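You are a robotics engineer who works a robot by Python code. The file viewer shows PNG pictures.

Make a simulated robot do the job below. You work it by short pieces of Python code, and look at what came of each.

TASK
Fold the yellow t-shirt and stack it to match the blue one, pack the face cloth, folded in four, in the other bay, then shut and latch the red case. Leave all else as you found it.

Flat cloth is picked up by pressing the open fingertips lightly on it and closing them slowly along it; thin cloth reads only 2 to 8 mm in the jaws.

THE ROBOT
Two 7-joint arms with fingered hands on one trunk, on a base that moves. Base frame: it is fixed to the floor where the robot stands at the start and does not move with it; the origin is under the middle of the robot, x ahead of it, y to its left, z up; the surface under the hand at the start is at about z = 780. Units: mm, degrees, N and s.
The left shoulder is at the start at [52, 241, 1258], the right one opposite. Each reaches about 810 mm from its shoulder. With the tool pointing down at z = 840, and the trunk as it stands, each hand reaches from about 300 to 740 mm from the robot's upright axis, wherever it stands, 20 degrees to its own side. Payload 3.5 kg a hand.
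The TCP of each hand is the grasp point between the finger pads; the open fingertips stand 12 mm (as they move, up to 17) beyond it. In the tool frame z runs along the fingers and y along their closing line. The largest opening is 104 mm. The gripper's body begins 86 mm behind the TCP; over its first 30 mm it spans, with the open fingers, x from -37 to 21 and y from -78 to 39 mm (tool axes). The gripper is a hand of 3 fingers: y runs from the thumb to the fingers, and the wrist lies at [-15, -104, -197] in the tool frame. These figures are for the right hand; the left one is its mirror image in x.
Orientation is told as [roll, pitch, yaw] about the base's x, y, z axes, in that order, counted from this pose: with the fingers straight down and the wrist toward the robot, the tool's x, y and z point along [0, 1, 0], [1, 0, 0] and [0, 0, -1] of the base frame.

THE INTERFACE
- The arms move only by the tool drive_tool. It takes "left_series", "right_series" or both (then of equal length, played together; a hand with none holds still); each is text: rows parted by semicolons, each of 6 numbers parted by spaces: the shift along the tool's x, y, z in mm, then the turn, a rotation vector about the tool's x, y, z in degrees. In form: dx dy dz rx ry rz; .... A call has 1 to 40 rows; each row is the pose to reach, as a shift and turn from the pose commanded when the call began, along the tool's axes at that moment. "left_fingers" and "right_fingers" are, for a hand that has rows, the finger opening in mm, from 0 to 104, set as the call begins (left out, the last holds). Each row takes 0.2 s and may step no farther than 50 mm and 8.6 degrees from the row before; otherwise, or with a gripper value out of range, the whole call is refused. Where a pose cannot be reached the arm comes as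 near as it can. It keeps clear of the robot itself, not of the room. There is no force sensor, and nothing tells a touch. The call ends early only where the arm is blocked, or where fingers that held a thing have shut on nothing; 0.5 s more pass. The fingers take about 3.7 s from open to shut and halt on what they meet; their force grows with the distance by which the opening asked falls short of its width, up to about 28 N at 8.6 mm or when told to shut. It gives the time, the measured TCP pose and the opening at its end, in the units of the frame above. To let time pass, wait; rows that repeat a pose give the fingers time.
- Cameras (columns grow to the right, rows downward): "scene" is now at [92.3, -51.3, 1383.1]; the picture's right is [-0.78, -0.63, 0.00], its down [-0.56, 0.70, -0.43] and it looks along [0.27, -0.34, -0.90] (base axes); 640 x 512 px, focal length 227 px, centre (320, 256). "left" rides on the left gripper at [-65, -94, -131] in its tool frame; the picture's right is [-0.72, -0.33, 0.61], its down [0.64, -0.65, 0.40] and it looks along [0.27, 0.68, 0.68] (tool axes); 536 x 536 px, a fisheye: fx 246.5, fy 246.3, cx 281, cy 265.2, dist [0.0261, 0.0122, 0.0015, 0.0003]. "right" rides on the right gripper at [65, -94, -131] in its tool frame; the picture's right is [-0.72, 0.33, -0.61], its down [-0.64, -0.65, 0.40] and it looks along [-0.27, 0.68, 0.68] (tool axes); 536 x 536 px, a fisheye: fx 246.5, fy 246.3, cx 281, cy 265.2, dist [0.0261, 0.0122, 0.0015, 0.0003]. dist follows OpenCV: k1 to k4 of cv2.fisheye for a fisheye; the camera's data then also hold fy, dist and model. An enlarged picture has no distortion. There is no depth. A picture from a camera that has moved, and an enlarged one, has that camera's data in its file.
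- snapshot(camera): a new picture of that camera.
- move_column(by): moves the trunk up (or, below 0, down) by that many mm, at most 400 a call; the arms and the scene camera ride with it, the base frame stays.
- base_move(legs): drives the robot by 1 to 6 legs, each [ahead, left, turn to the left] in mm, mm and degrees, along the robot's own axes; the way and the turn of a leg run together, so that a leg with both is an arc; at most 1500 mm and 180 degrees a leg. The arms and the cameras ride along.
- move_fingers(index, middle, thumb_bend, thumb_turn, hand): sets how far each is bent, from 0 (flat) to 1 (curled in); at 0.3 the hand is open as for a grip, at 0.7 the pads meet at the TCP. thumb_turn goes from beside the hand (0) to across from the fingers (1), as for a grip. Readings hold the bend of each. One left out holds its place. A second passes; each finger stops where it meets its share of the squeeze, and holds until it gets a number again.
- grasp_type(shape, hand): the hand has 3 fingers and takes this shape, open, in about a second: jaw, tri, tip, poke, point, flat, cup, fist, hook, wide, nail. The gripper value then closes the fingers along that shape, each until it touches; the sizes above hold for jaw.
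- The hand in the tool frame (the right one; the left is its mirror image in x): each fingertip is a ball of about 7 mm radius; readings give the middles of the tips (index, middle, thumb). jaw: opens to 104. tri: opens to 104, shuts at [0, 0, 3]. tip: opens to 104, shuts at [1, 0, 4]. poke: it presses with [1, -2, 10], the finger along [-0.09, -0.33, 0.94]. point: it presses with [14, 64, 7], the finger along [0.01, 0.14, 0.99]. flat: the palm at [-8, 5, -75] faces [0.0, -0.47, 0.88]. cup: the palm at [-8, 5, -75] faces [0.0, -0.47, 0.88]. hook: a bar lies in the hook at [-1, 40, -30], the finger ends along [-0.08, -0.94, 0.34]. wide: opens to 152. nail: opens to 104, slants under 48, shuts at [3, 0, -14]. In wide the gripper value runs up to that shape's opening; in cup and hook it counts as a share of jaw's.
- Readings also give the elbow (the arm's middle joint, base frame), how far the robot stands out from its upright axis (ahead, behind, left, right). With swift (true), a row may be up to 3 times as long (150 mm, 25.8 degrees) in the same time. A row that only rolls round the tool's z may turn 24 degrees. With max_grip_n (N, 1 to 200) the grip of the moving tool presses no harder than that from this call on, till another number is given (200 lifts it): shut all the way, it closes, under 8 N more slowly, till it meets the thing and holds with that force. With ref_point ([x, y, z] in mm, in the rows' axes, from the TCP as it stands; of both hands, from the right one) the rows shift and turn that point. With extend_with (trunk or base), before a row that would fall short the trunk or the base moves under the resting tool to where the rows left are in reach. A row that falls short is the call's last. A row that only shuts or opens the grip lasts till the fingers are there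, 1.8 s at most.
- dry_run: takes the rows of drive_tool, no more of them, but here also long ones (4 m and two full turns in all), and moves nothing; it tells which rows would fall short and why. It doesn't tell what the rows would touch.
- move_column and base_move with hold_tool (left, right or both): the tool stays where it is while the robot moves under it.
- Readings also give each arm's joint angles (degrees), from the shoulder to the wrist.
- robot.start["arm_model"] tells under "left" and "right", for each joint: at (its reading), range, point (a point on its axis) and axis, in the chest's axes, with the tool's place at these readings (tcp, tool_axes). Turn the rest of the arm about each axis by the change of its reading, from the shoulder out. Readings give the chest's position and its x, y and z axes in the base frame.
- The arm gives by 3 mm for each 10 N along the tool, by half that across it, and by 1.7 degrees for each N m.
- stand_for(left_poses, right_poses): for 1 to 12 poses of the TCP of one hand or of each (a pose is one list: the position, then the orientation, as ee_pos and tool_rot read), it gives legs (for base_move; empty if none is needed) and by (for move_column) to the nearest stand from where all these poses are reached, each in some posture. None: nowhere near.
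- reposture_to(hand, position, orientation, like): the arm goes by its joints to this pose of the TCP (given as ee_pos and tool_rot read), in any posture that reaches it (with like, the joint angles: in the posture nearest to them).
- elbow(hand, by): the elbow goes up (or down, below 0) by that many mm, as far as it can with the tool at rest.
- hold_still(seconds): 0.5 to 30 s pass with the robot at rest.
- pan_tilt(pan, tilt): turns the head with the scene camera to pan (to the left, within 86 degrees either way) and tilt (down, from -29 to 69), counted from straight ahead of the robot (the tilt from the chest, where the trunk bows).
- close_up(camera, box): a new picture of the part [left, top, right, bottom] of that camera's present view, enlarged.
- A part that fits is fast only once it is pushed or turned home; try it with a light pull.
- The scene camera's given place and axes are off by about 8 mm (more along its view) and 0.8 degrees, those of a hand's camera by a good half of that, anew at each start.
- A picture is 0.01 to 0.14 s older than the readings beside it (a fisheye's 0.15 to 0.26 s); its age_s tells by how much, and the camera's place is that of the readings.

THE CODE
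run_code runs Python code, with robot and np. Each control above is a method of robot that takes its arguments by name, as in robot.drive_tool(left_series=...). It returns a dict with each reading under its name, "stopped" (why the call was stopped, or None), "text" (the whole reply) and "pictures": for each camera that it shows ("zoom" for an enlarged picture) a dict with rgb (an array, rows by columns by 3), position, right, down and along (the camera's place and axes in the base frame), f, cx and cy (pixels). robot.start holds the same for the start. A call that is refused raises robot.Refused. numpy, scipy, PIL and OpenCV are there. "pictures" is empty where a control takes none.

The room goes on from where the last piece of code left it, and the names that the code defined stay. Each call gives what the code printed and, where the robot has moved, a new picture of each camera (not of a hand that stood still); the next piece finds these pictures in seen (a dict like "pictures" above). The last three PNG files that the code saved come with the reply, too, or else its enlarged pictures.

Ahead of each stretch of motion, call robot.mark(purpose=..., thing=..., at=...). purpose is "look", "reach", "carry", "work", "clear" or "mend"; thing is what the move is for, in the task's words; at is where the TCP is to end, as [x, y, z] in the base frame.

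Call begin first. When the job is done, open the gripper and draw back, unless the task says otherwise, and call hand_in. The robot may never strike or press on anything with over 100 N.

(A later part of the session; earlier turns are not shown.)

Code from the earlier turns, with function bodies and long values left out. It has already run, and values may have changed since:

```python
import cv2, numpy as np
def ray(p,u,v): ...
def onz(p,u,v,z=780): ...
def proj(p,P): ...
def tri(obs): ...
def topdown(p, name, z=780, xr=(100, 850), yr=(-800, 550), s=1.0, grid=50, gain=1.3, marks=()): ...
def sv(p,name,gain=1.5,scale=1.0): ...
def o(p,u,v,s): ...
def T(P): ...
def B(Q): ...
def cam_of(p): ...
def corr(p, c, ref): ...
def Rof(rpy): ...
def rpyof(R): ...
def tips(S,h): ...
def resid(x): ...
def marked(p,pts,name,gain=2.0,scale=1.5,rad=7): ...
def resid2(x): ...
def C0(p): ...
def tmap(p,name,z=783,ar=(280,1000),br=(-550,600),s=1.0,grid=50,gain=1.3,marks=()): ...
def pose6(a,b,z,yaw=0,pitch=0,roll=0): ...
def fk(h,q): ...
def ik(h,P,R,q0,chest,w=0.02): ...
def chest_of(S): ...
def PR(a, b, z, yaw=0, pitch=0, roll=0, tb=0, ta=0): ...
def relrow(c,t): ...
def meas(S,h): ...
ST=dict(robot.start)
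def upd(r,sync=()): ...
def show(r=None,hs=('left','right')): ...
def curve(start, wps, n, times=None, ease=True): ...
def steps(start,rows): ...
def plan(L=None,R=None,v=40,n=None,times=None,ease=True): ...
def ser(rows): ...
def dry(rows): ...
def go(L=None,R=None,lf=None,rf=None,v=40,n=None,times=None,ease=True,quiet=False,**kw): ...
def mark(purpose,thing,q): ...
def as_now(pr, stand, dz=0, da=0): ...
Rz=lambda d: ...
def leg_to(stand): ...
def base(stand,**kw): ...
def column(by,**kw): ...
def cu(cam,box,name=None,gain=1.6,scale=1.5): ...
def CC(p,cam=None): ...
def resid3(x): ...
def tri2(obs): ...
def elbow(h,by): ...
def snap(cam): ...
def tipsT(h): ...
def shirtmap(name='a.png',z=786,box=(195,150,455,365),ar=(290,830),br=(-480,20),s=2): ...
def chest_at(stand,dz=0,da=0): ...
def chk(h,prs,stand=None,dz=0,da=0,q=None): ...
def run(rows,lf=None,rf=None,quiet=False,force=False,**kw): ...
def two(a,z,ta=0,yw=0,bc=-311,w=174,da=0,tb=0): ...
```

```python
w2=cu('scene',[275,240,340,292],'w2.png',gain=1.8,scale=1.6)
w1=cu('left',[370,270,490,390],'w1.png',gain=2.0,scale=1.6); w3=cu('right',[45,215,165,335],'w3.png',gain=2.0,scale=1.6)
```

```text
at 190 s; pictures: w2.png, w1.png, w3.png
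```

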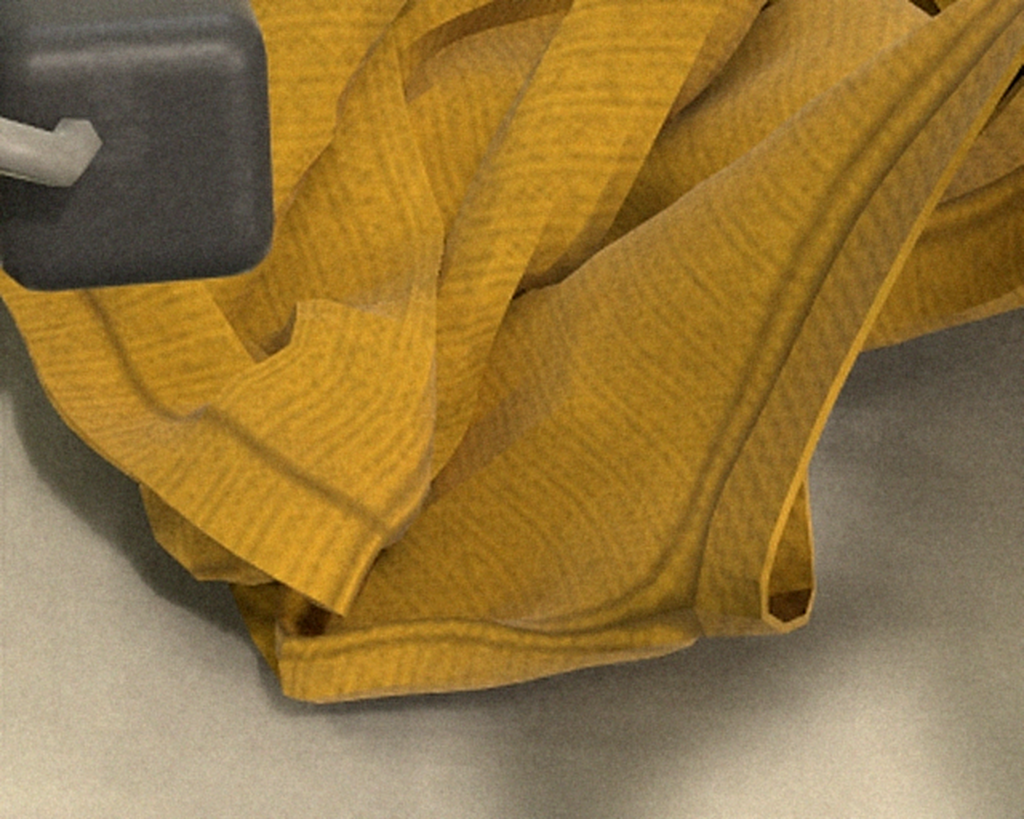

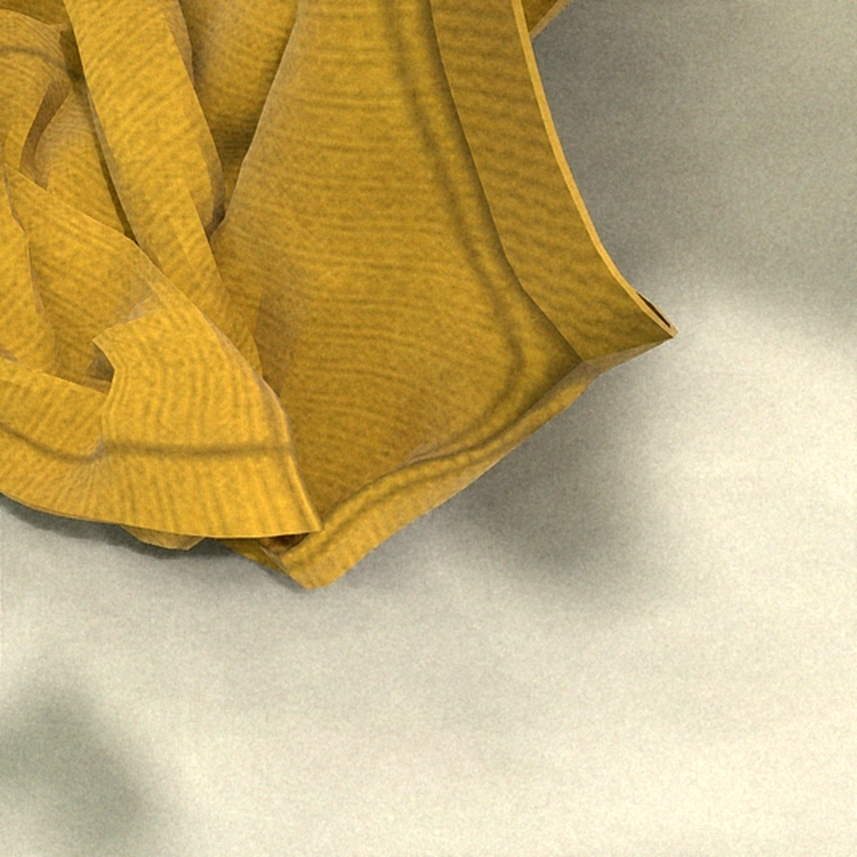

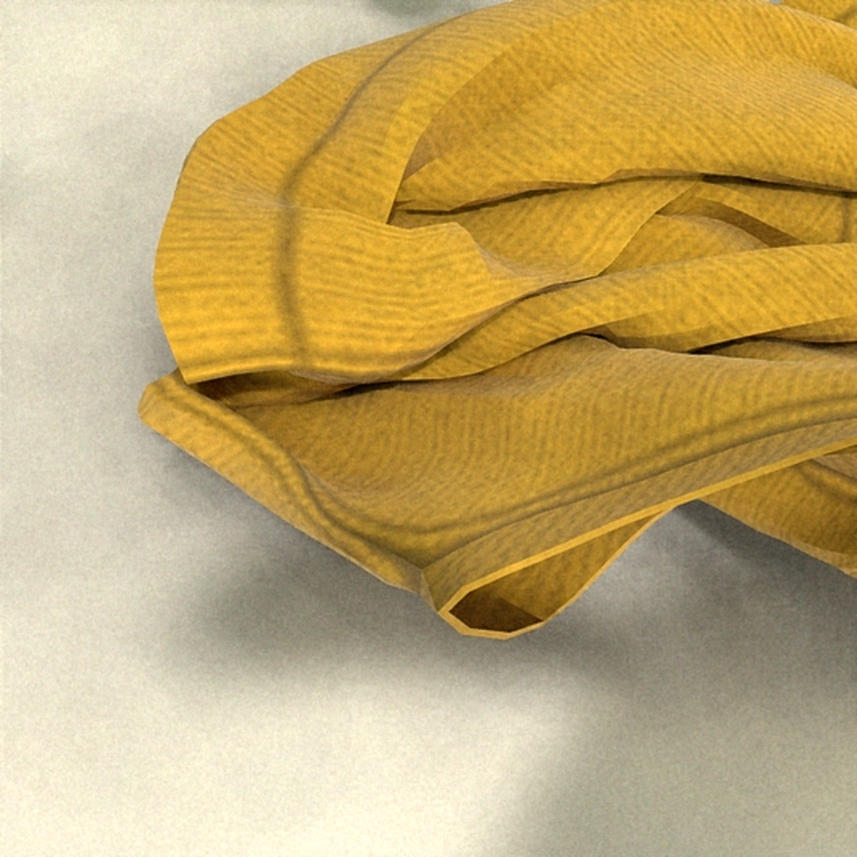

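```python
s=1.6
for nm,(p2,p1,p3) in dict(loop=((283,650),(292,565),(170,382)),seamc=((695,615),(583,362),(424,570)),hemc=((346,613),(321,531),(188,384)),hemst=((392,535),(290,445),(300,372)),tip=((785,625),(674,336),(475,632)),mid=((490,625),(420,462),(290,462))).items():
    print(nm,tri2([o(w1,*p1,s),o(w3,*p3,s),o(w2,*p2,s)]))
tmap(CC(w2),'a.png',z=800,ar=(360,460),br=(-330,-210),s=8,grid=10,gain=1.8)
```

```text
loop (array([ 392.5, -253.9,  792. ]), array([0.8, 0.6, 0.5]))
seamc (array([ 386.2, -310.6,  816.8]), array([0.2, 0.3, 0.3]))
hemc (array([ 389. , -263.5,  810.2]), array([0.5, 0.3, 0.6]))
hemst (array([ 401.1, -269.3,  810.3]), array([0.8, 0.8, 0.2]))
tip (array([ 384. , -322.6,  815.6]), array([1.3, 0.8, 0.9]))
mid (array([ 388.6, -282.8,  810. ]), array([0.4, 0.6, 0.8]))
at 190 s; pictures: a.png
```

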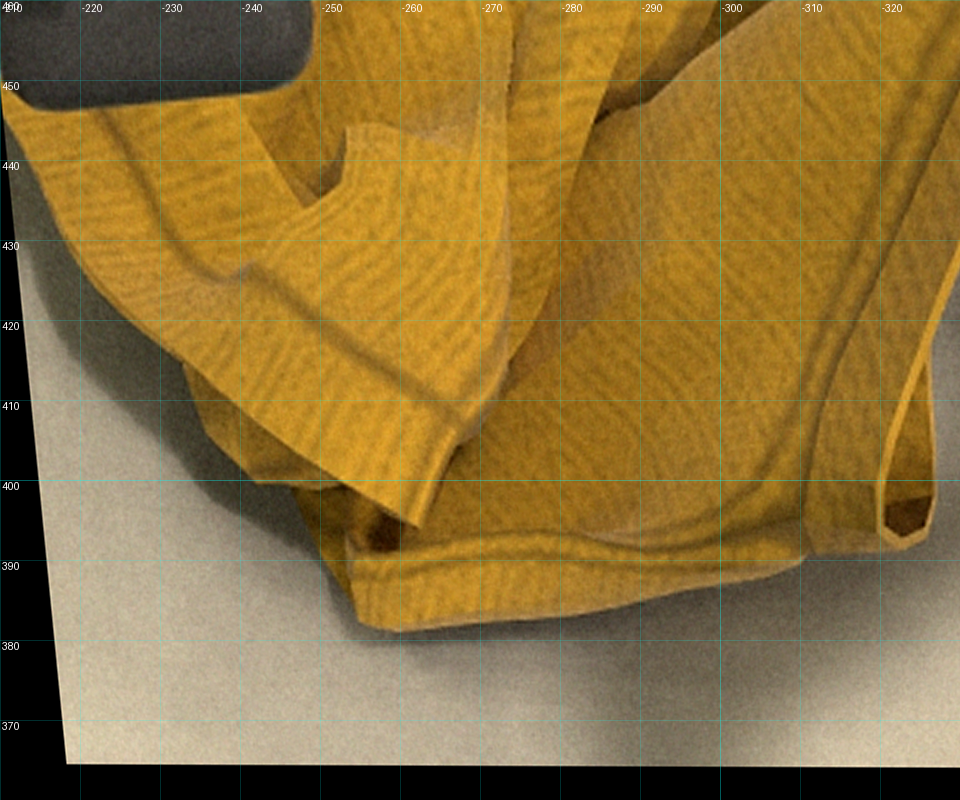

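```python
mark('mend','yellow t-shirt',(389,-292,802))
go([PR(395,-285,860,-10),PR(389,-293,830,-10),PR(389,-293,802,-10)],None,lf=24,n=8)
print(tipsT('left'))
```

```text
left tcp [ 389.3 -293.8  801.5] err [ 0.3 -0.8 -0.5] rpyT [  0.   -0.1 -10. ] w 26.3 elbow [ 367.     7.5 1004. ] q [82, 21, -98, 131, 29, -98, 99]
t 191.6 base [  -1.9 -311.9] -0.4 chest [  72.8 -311.  1112.7] travel [-206.0, 548.0]
[[ 406.8 -303.3  797.1]
 [ 410.2 -286.9  797.1]
 [ 369.4 -289.7  797.7]]
at 192 s; pictures: scene, left
```

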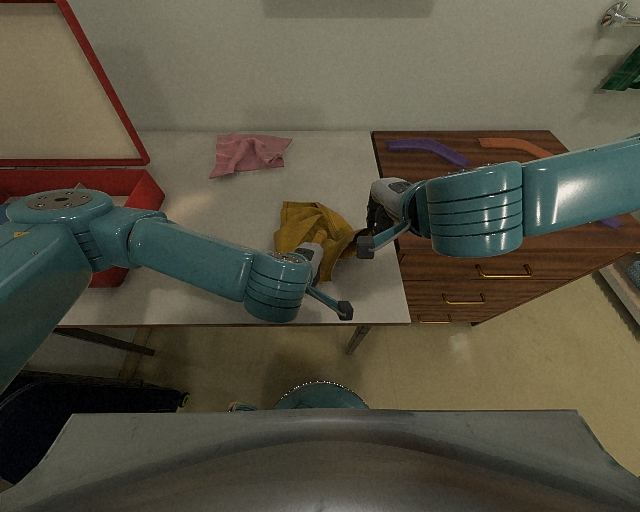

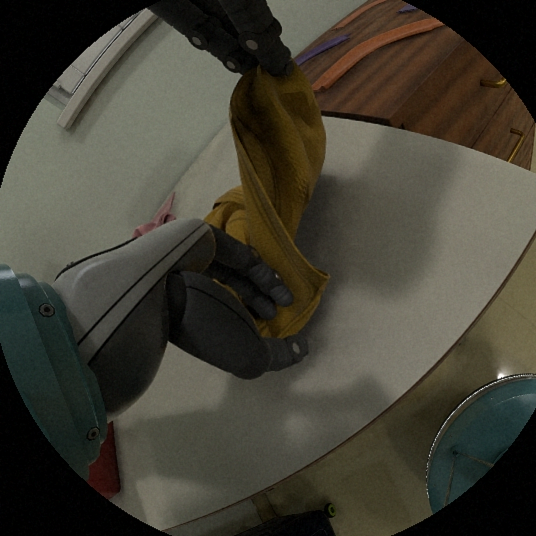

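```python
w1=cu('left',[220,240,380,400],'w1.png',gain=2.2,scale=1.5); w3=cu('right',[30,200,190,360],'w3.png',gain=2.2,scale=1.5)
```

```text
at 193 s; pictures: w1.png, w3.png
```

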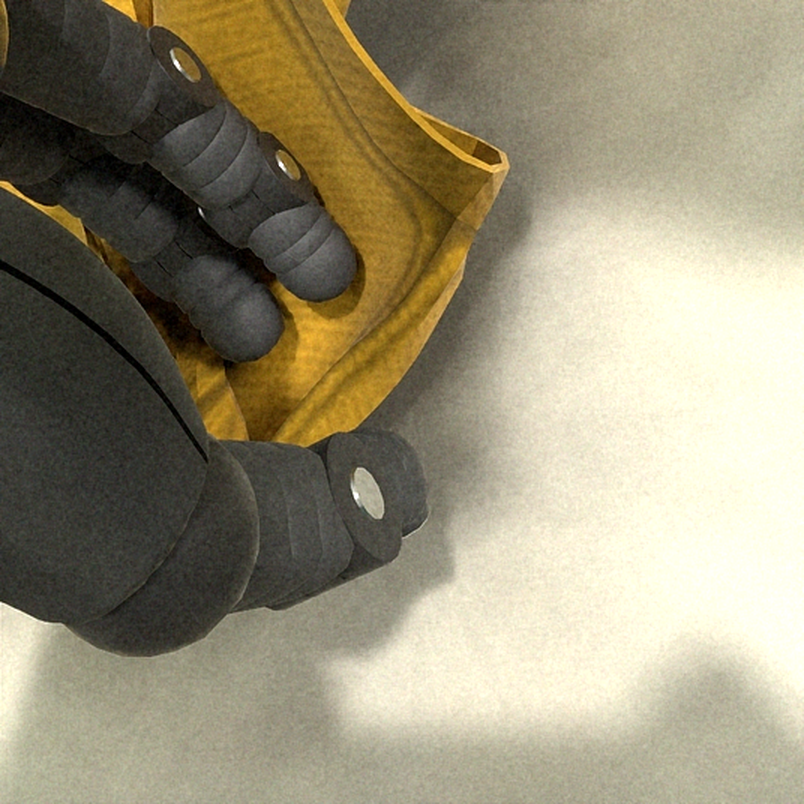

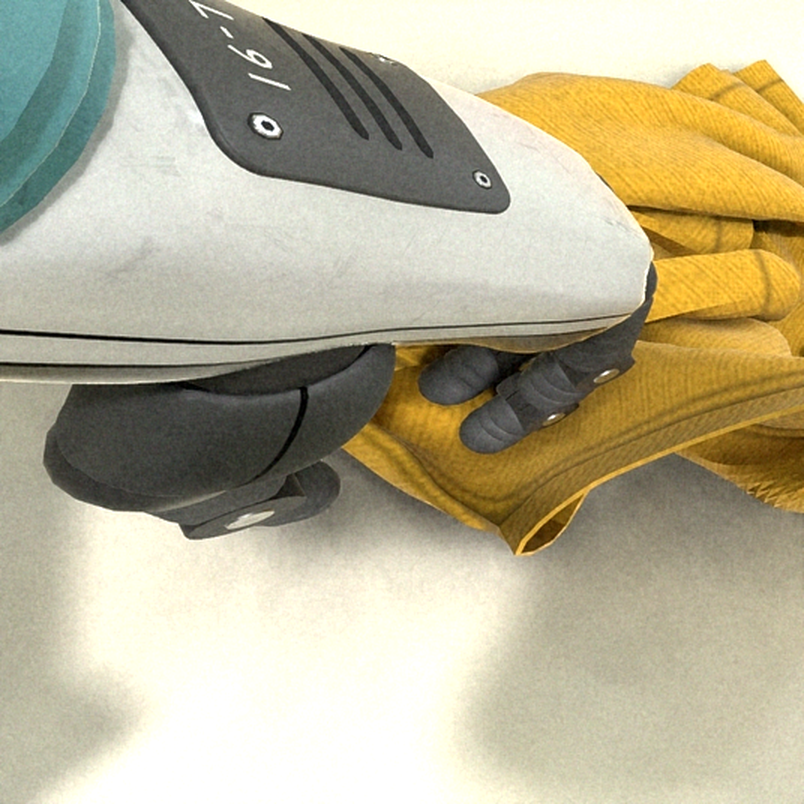

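```python
go([PR(394,-291,798,-10)],None,lf=0,n=5,ease=False)
go([PR(402,-275,845,-10),PR(450,-240,930,-8,ta=-10)],[PR(443,-416,920,6,ta=-8),PR(450,-416,930,8,ta=-10)],v=28)
```

```text
left tcp [ 394.  -291.7  797.9] err [-0.  -0.7 -0.1] rpyT [  0.   -0.1 -10. ] w 0.0 elbow [ 365.8   11.4 1004. ] q [82, 22, -98, 130, 29, -97, 98]
t 194.5 base [  -1.9 -311.9] -0.4 chest [  72.7 -311.1 1112.7] travel [-206.0, 548.0]
left tcp [ 449.8 -240.   930. ] err [-0.2 -0.   0. ] rpyT [ 1.2 -9.8 -8.2] w 0.0 elbow [ 363.5   64.9 1079. ] q [96, 32, -84, 138, 41, -100, 90]
right tcp [ 449.4 -416.5  930. ] err [-0.6 -0.5  0. ] rpyT [-1.2 -9.8  7.9] w 0.0 elbow [ 338.8 -724.6 1126. ] q [107, 40, -95, 141, 44, -90, 94]
t 196.6 base [  -1.9 -311.9] -0.4 chest [  72.8 -311.  1112.4] travel [-206.0, 548.0]
at 197 s; pictures: scene, right, left
```

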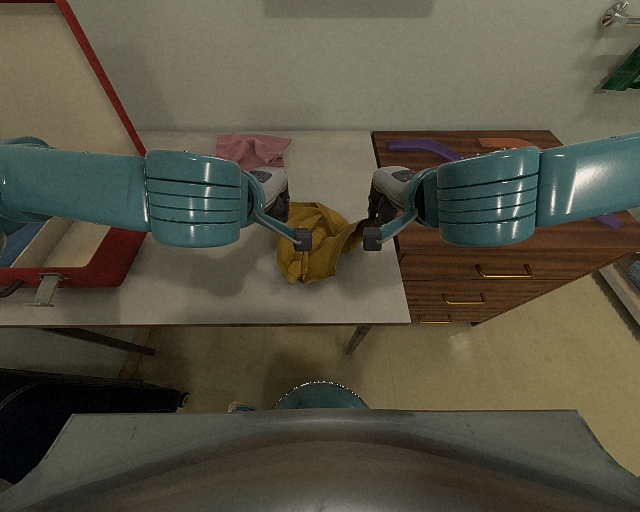

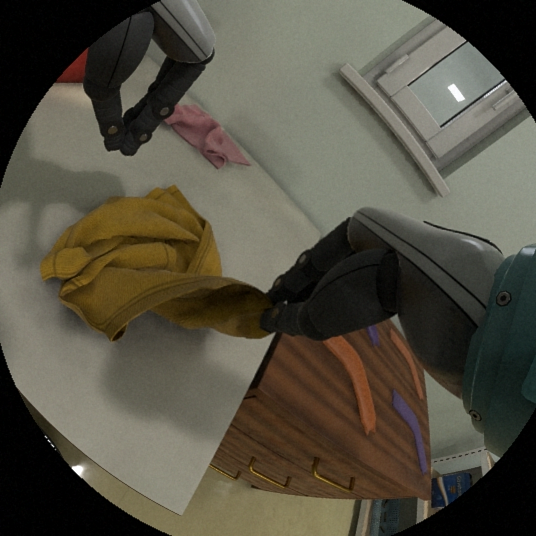

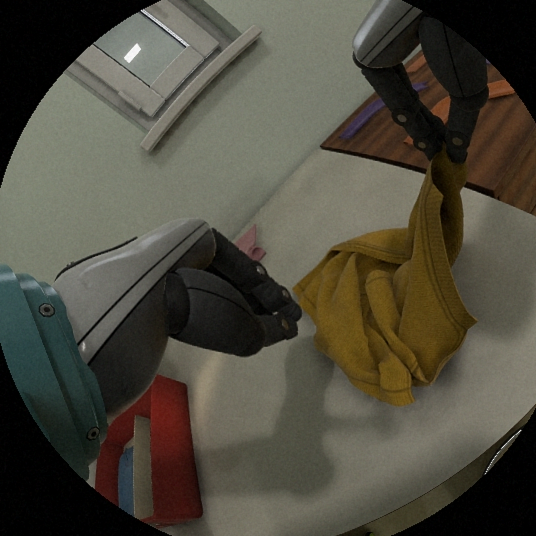

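```python
w2=cu('scene',[268,225,358,297],'w2.png',gain=1.8,scale=1.6)
w1=cu('left',[340,270,490,420],'w1.png',gain=2.0,scale=1.6); w3=cu('right',[20,215,170,365],'w3.png',gain=2.0,scale=1.6)
print({k:v for k,v in ST.items() if 'left' in k})
```

```text
{'left_ee_pos': [363.1, -357.9, 930.0], 'left_tool_rot': [1.2, -9.8, -24.7], 'left_gripper_width': 0.0, 'left_shape': 'jaw', 'left_bend': [0.7, 0.71, 0.7, 1.0], 'left_fingertips': [[-7.3, 4.4, 4.1], [12.2, 2.4, 4.2], [1.4, -3.8, 1.5]], 'left_joint angles': [95.6, 32.3, -83.9, 138.0, 40.8, -100.5, 90.1], 'left_elbow': [367.0, -41.0, 1079.0], 'trunk travel left (down, up)': [-206.0, 548.0], "left joints allow a turn about the tool's z of": [260.0, -70.0], 'stopped in row 4 (left hand)': 'the held thing left the tool; the commanded pose is now the measured one'}
at 197 s; pictures: w2.png, w1.png, w3.png
```

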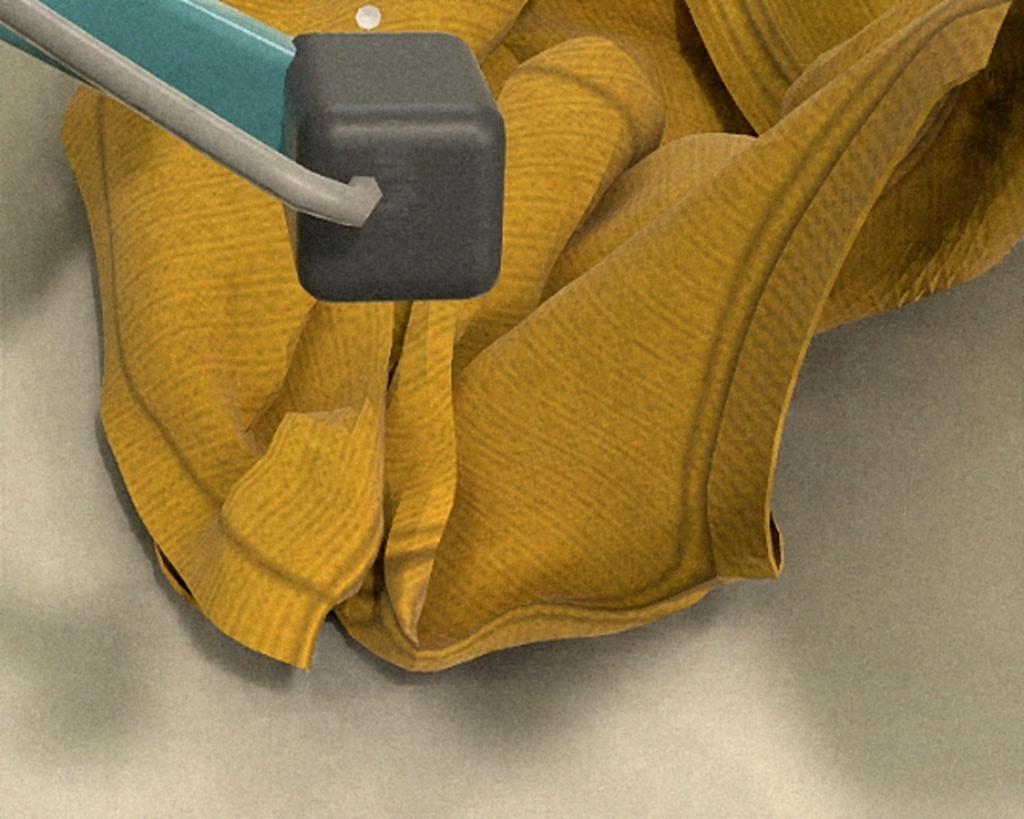

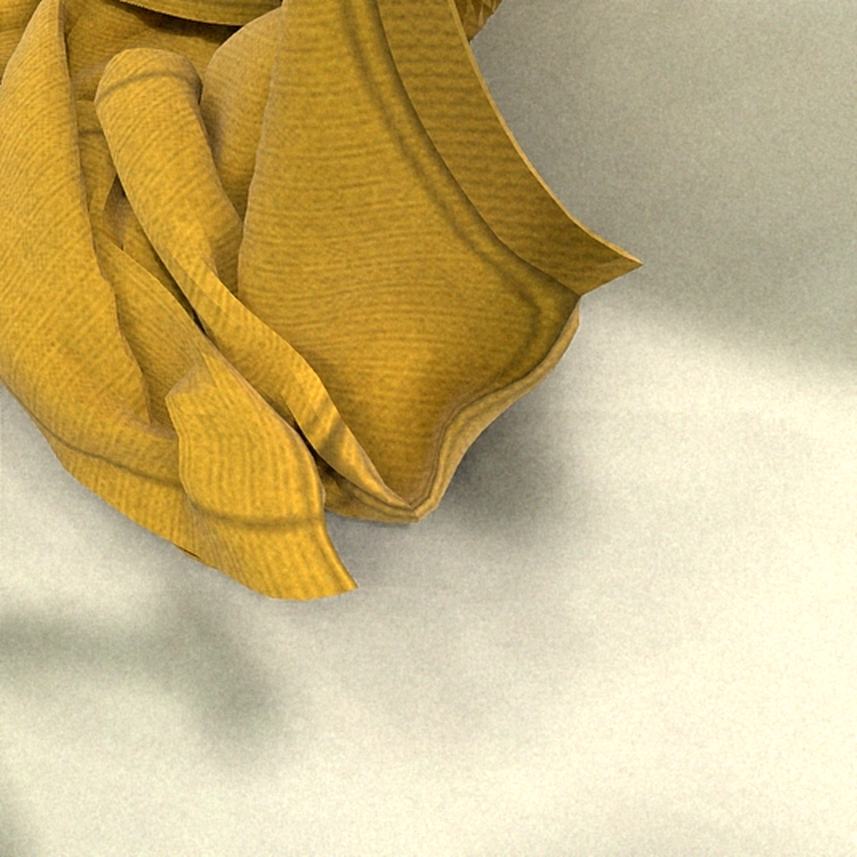

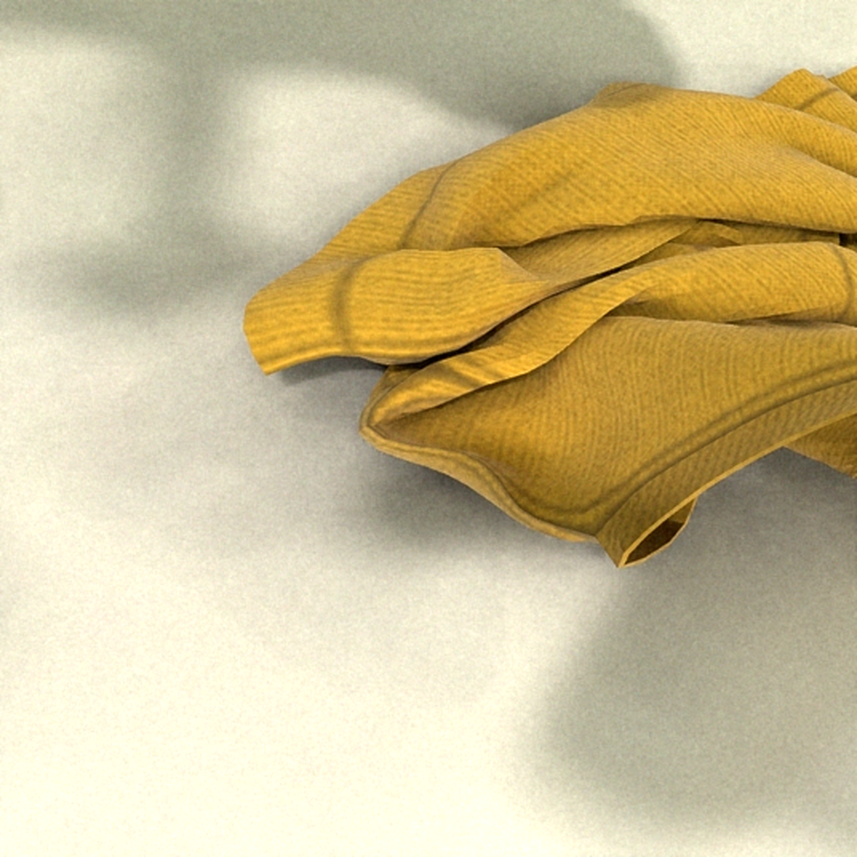

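```python
s=1.6
for nm,(p2,p1,p3) in dict(loop=((417,655),(417,513),(366,430)),seamc=((718,578),(582,296),(597,537)),hemc=((310,668),(357,587),(267,373)),tip=((777,577),(641,264),(621,567)),mid=((535,603),(457,412),(475,462)),arm=((410,560),(335,430),(462,372))).items():
    print(nm,tri2([o(w1,*p1,s),o(w3,*p3,s),o(w2,*p2,s)]))
tmap(CC(w2),'a.png',z=795,ar=(360,480),br=(-360,-220),s=7,grid=10,gain=1.8)
tmap(CC(w1),'b.png',z=795,ar=(360,480),br=(-360,-220),s=7,grid=10,gain=1.8)
```

```text
loop (array([ 387.3, -279.4,  796. ]), array([0.2, 0.4, 0.4]))
seamc (array([ 394.6, -336. ,  813.6]), array([0.2, 0.3, 0.3]))
hemc (array([ 382.5, -259.4,  801.2]), array([0.6, 0.2, 0.4]))
tip (array([ 390.8, -346.3,  821.3]), array([0.3, 0.4, 0.4]))
mid (array([ 394.2, -301.7,  804.2]), array([0.5, 0.7, 0.3]))
arm (array([ 407.8, -277.9,  798.1]), array([0.9, 0.9, 1. ]))
at 197 s; pictures: a.png, b.png
```

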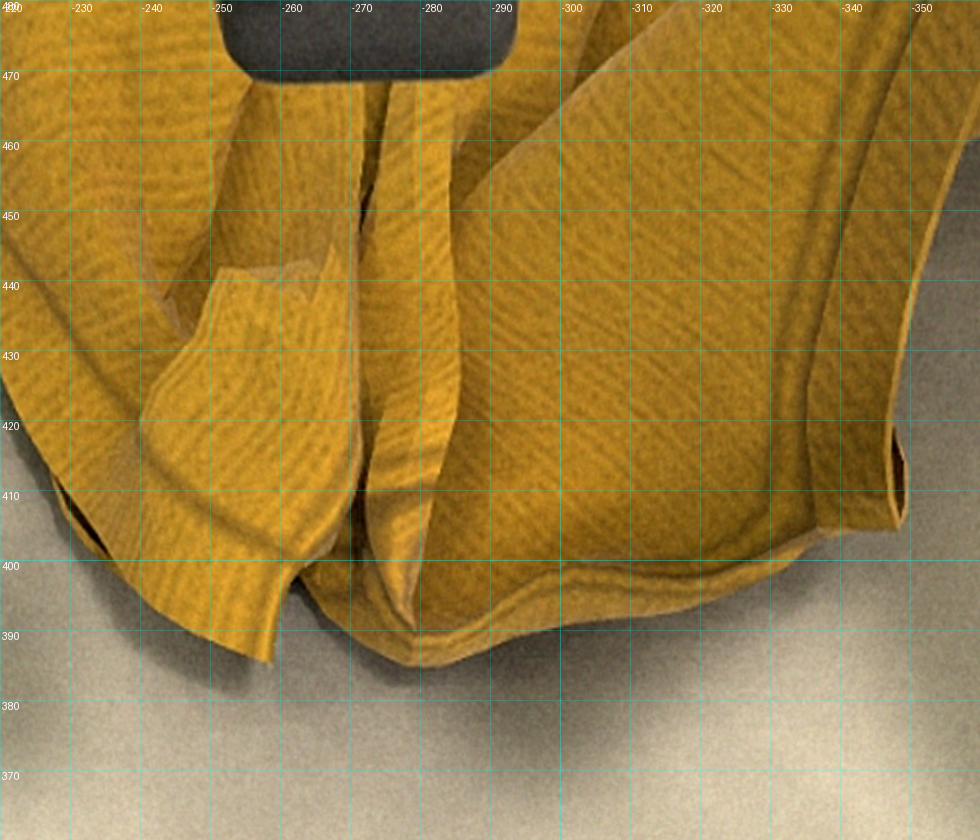

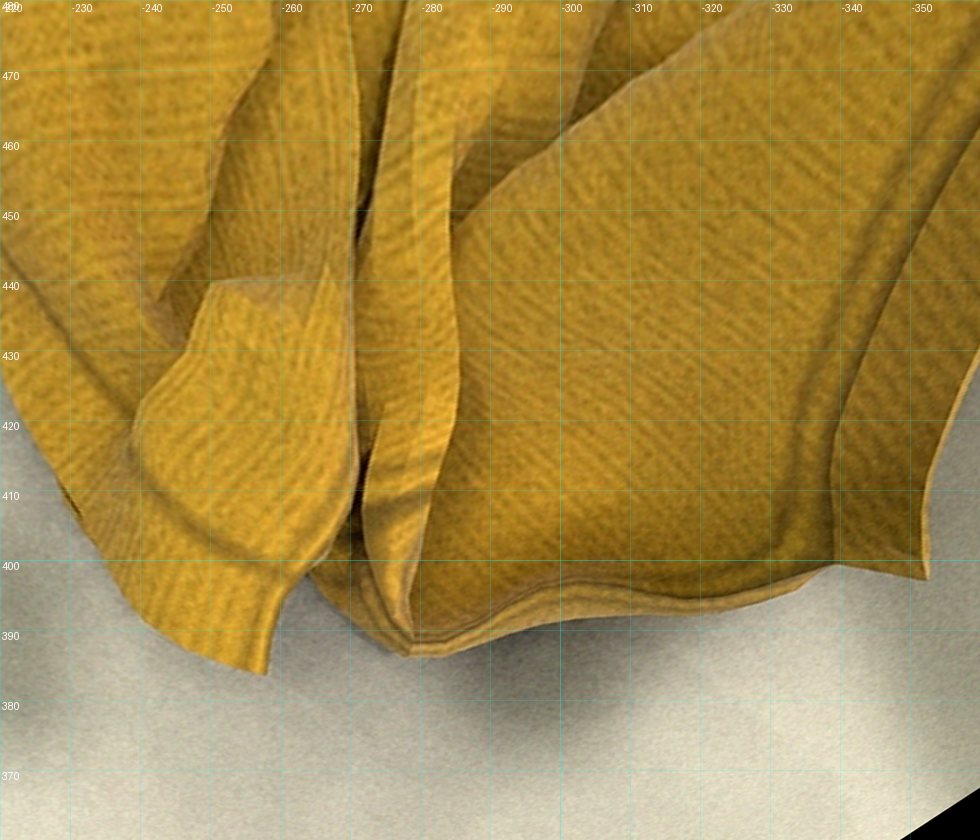

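```python
mark('mend','yellow t-shirt',(400,-307,792))
go([PR(410,-295,865,-7),PR(400,-307,825,-6),PR(400,-307,791.5,-6)],None,lf=28,n=9)
print(tipsT('left'))
```

```text
left tcp [ 400.5 -307.6  793.2] err [ 0.5 -0.6  1.7] rpyT [-0.1 -0.4 -6.1] w 27.9 elbow [ 370.5  -11.2 1002. ] q [82, 17, -99, 126, 29, -99, 102]
t 199.4 base [  -1.9 -311.9] -0.4 chest [  72.2 -311.  1113.3] travel [-206.0, 548.0]
[[ 421.  -316.   789.3]
 [ 420.5 -298.6  788.9]
 [ 377.9 -306.1  789.8]]
at 199 s; pictures: scene, left
```

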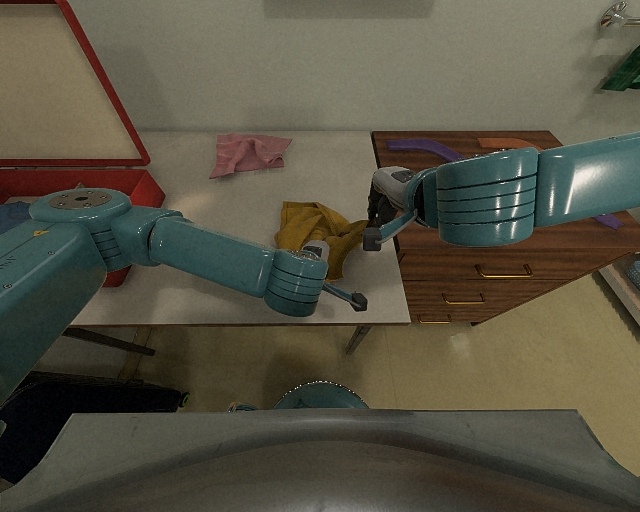

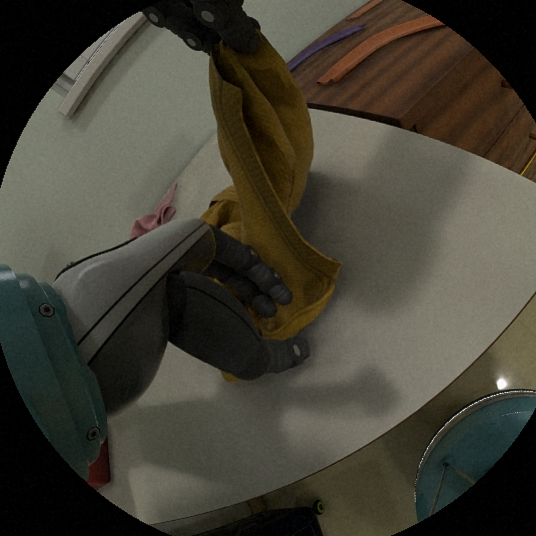

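```python
w1=cu('left',[220,240,380,400],'w1.png',gain=2.2,scale=1.5); w3=cu('right',[40,230,200,390],'w3.png',gain=2.2,scale=1.5)
```

```text
at 200 s; pictures: w1.png, w3.png
```

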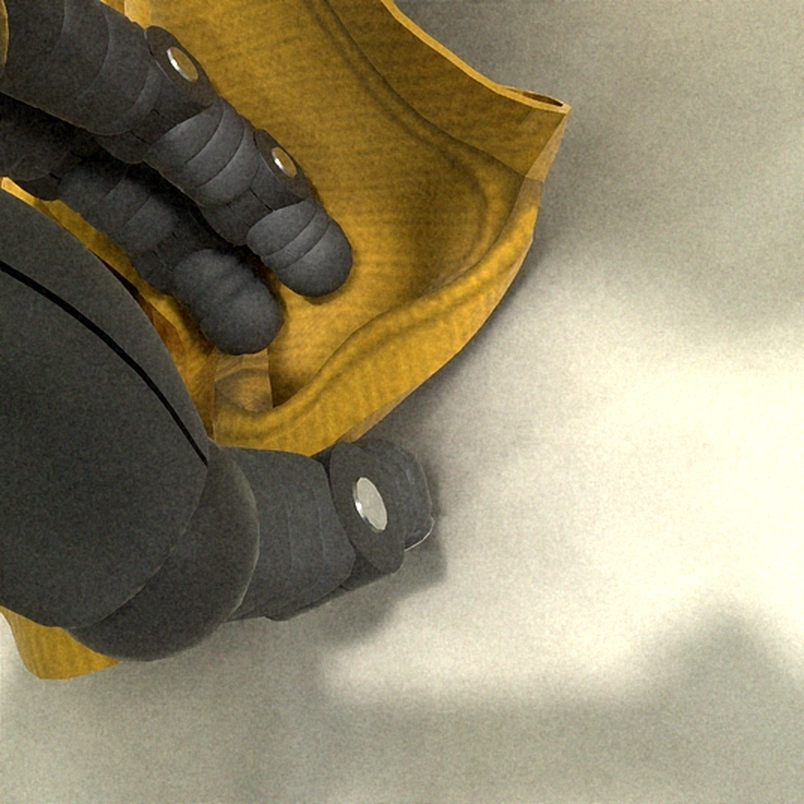

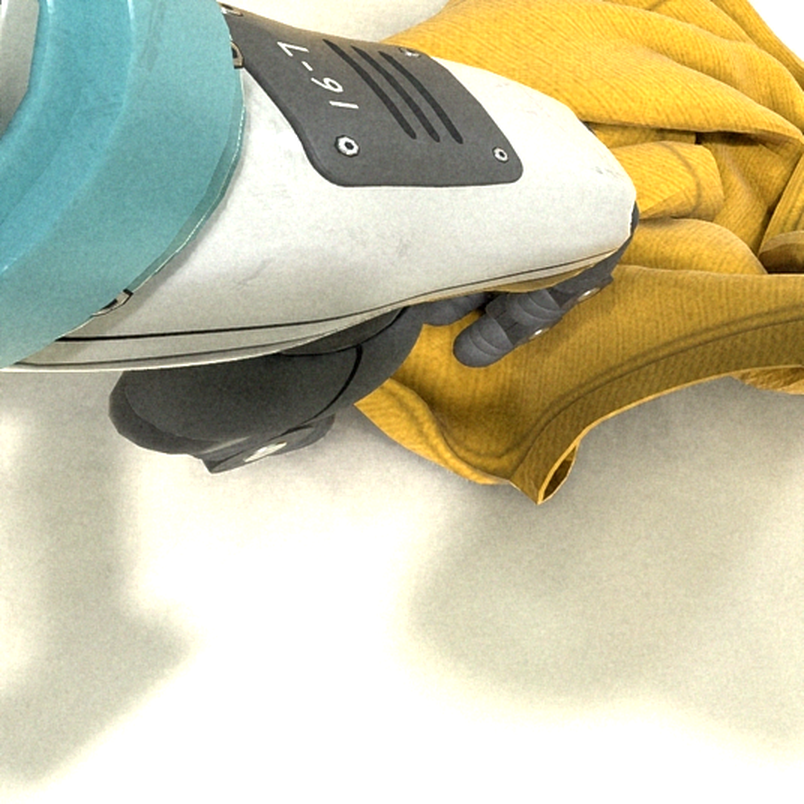

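```python
go([PR(410,-308,791.5,-6)],None,lf=0,n=6,ease=False)
print(ST['left_fingertips'],ST['left_bend'])
w0=cu('left',[220,240,380,400],'w0.png',gain=2.2,scale=1.5)
go([PR(414,-305,828,-8)],None,n=3)
print(ST['left_fingertips'],ST['left_bend'],ST['right_fingertips'])
```

```text
left tcp [ 410.2 -308.9  793.9] err [ 0.2 -0.9  2.4] rpyT [-0.1 -0.3 -6.1] w 0.0 elbow [ 371.4  -11.  1004. ] q [82, 17, -98, 124, 30, -97, 100]
t 201.4 base [  -1.9 -311.9] -0.4 chest [  72.4 -311.2 1113.2] travel [-206.0, 548.0]
[[-5.5, 3.0, 3.7], [11.1, 1.6, 4.3], [0.1, -12.2, 4.3]] [0.7, 0.71, 0.7, 1.0]
left tcp [ 413.8 -305.1  827.9] err [-0.2 -0.1 -0.1] rpyT [-0.1 -0.2 -7.9] w 0.0 elbow [ 377.7   -3.9 1026. ] q [87, 19, -94, 127, 36, -98, 98]
t 202.8 base [  -1.9 -311.9] -0.4 chest [  72.8 -311.  1112.1] travel [-206.0, 548.0]
[[-6.7, 3.9, 5.4], [10.4, 2.2, 2.9], [-0.7, -9.3, 3.7]] [0.68, 0.71, 0.7, 1.0] [[6.9, 6.4, 5.4], [-9.9, 1.5, 4.3], [1.1, -8.0, 4.1]]
at 203 s; pictures: scene, left, w0.png
```

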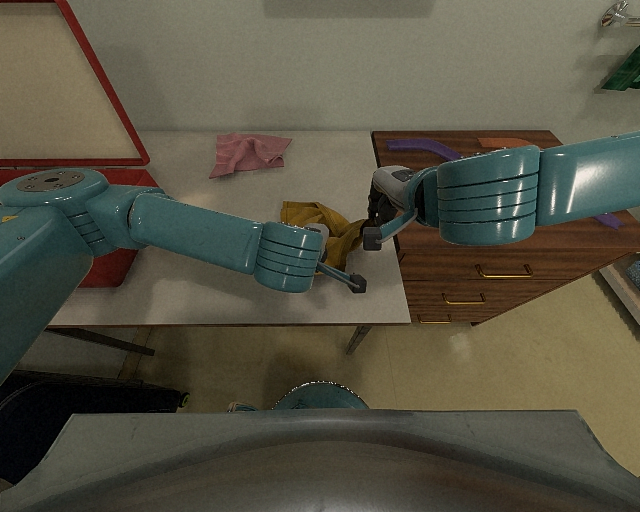

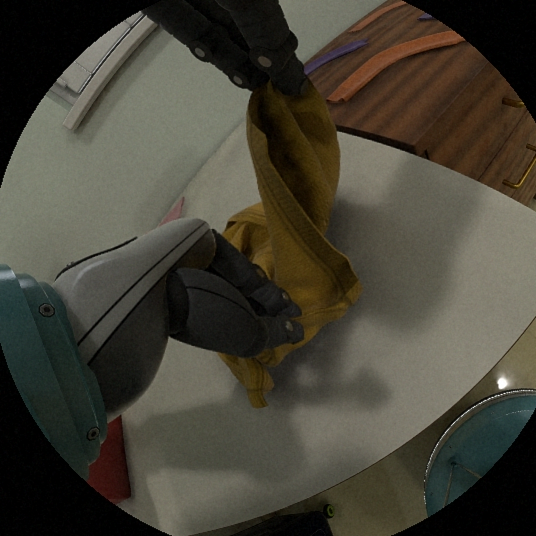

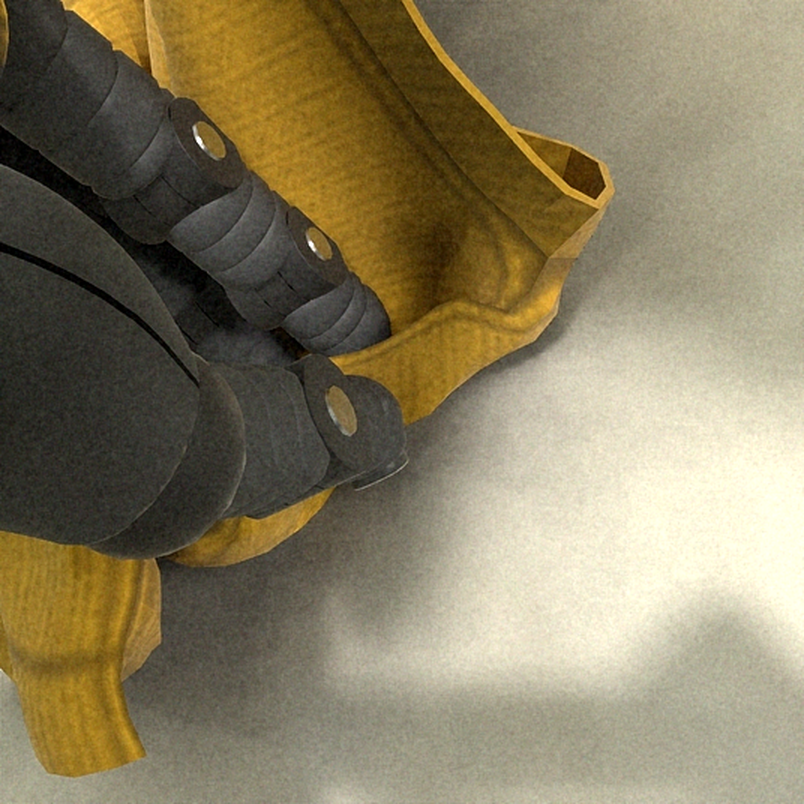

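```python
w1=cu('left',[220,240,380,400],'w1.png',gain=2.2,scale=1.5); w3=cu('right',[40,200,200,360],'w3.png',gain=2.2,scale=1.5)
```

```text
at 203 s; pictures: w1.png, w3.png
```

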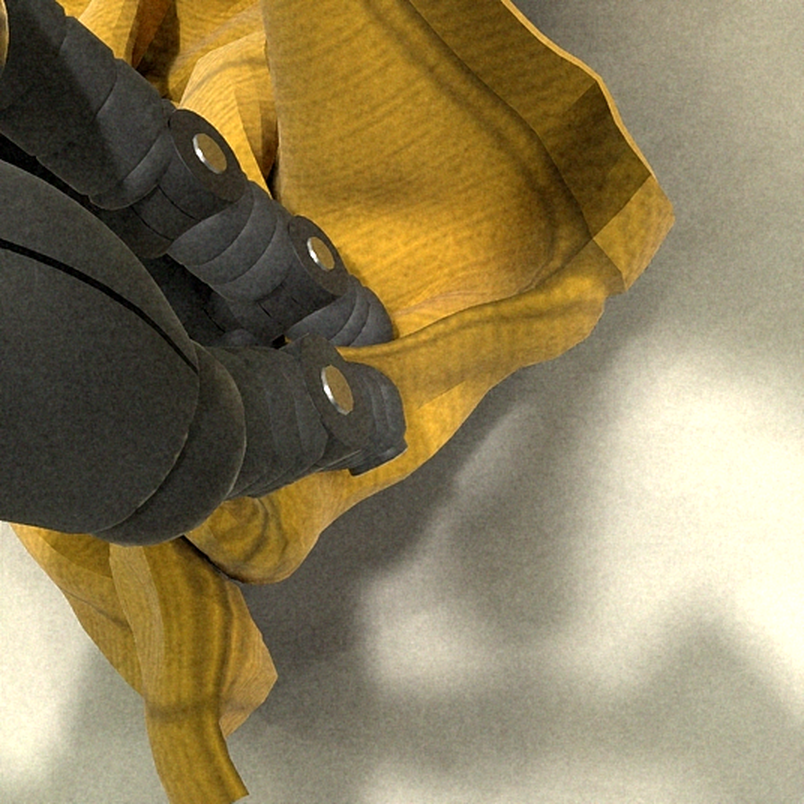

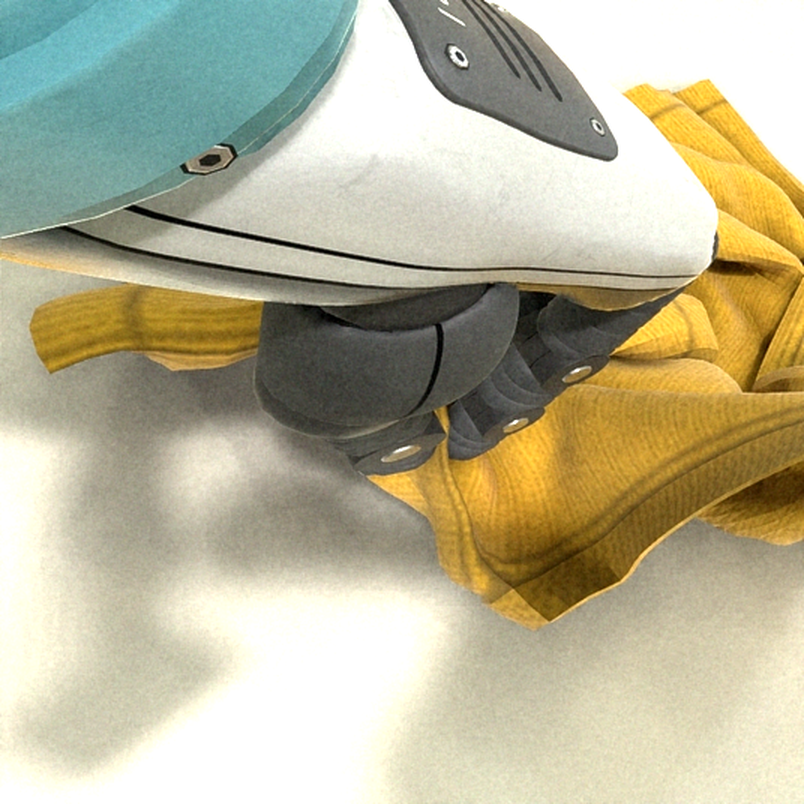

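```python
mark('mend','yellow t-shirt',(600,-310,1240))
L=[PR(440,-275,890,-12,ta=-6),PR(480,-247,990,-12,ta=-16),PR(600,-228,1240,-8,ta=-42)]
R=[PR(455,-412,940,12,ta=-10),PR(480,-408,995,12,ta=-16),PR(600,-396,1240,8,ta=-42)]
chk('left',L); chk('right',R)
rows=plan(L,R,v=30,times=[1,2.2,5]); print(len(rows['left']),[round(np.linalg.norm(l[0]-r[0])) for l,r in zip(rows['left'],rows['right'])])
run(rows)
print(ST['left_fingertips'],ST['right_fingertips'])
```

```text
left err 0.0 q [94, 26, -90, 133, 39, -96, 91] elbow [ 374.4   36.  1066.3] wrist [ 320.9 -238.6 1075.8] cam [ 321.4 -319.  1009.3]
   left err 0.0 q [104, 32, -81, 134, 45, -97, 84] elbow [ 364.3   65.4 1120.2] wrist [ 330.5 -210.6 1152.3] cam [ 342.5 -291.  1086.9]
   left err 0.0 q [124, 31, -73, 108, 41, -85, 64] elbow [ 346.8   57.3 1214.9] wrist [ 392.7 -198.6 1318.8] cam [ 436.4 -279.3 1269. ]
   right err 0.0 q [108, 41, -94, 140, 46, -87, 89] elbow [ 336.3 -727.7 1132. ] wrist [ 323.3 -448.4 1117. ] cam [ 328.4 -368.  1050.7]
   right err 0.0 q [114, 40, -90, 137, 49, -87, 85] elbow [ 334.7 -724.4 1158. ] wrist [ 330.5 -444.5 1157.3] cam [ 342.5 -364.  1091.9]
   right err 0.0 q [131, 31, -82, 108, 45, -79, 69] elbow [ 326.5 -686.5 1242.3] wrist [ 392.8 -425.5 1318.8] cam [ 436.4 -344.7 1269. ]
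22 [153, 151, 149, 148, 147, 147, 149, 153, 158, 161, 163, 165, 167, 169, 170, 170, 170, 170, 170, 169, 168, 168]
left tcp [ 599.9 -227.9 1240.1] err [-0.1  0.1  0.1] rpyT [  7.1 -41.6 -10.7] w 0.0 elbow [ 349.3   56.5 1211. ] q [123, 30, -72, 108, 41, -86, 63]
right tcp [ 600.3 -396.2 1240. ] err [ 0.3 -0.2  0. ] rpyT [ -7.3 -41.7  10.9] w 0.0 elbow [ 327.4 -686.3 1240. ] q [131, 32, -82, 108, 45, -80, 69]
t 208.0 base [  -1.9 -311.9] -0.4 chest [  73.3 -311.1 1111.7] travel [-206.0, 548.0]
[[-5.6, 5.3, 4.6], [9.9, 0.8, 3.4], [-1.4, -7.6, 4.0]] [[6.9, 6.4, 5.4], [-9.9, 1.5, 4.3], [1.1, -8.0, 4.1]]
at 208 s; pictures: scene, right, left
```

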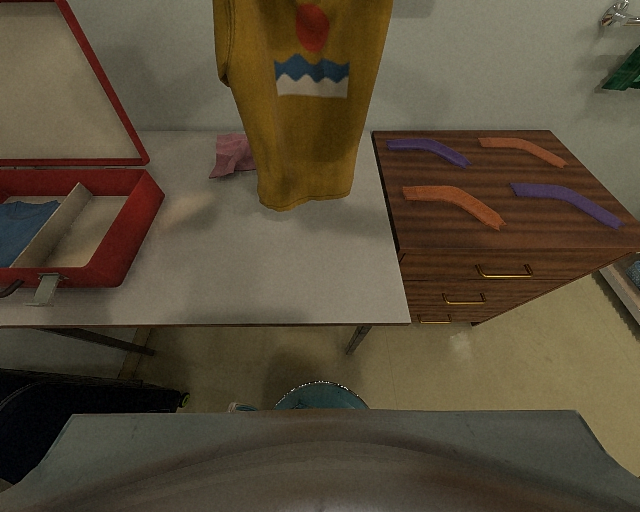

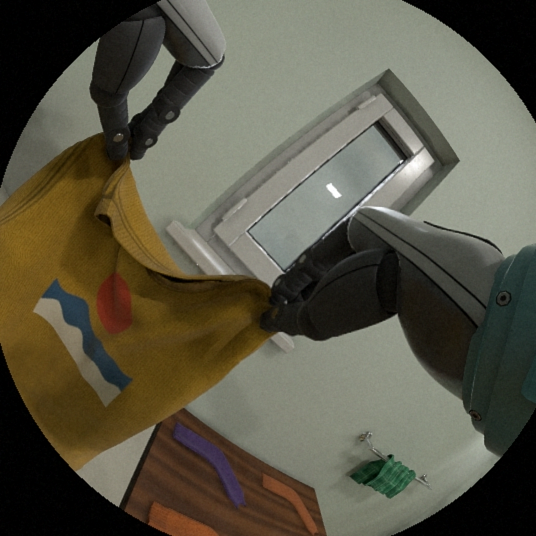

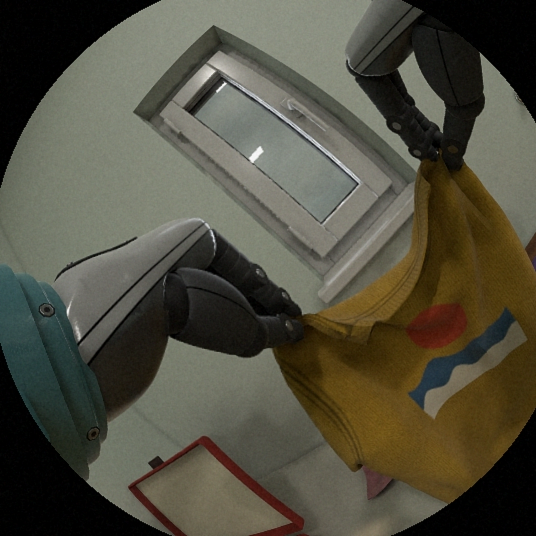

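```python
q2=cu('scene',[170,0,450,224],'q2.png',gain=1.8,scale=1.5)
q1=cu('left',[240,120,536,520],'q1.png',gain=2.2,scale=1.6); q3=cu('right',[0,110,320,490],'q3.png',gain=2.2,scale=1.6)
```

```text
at 209 s; pictures: q2.png, q1.png, q3.png
```

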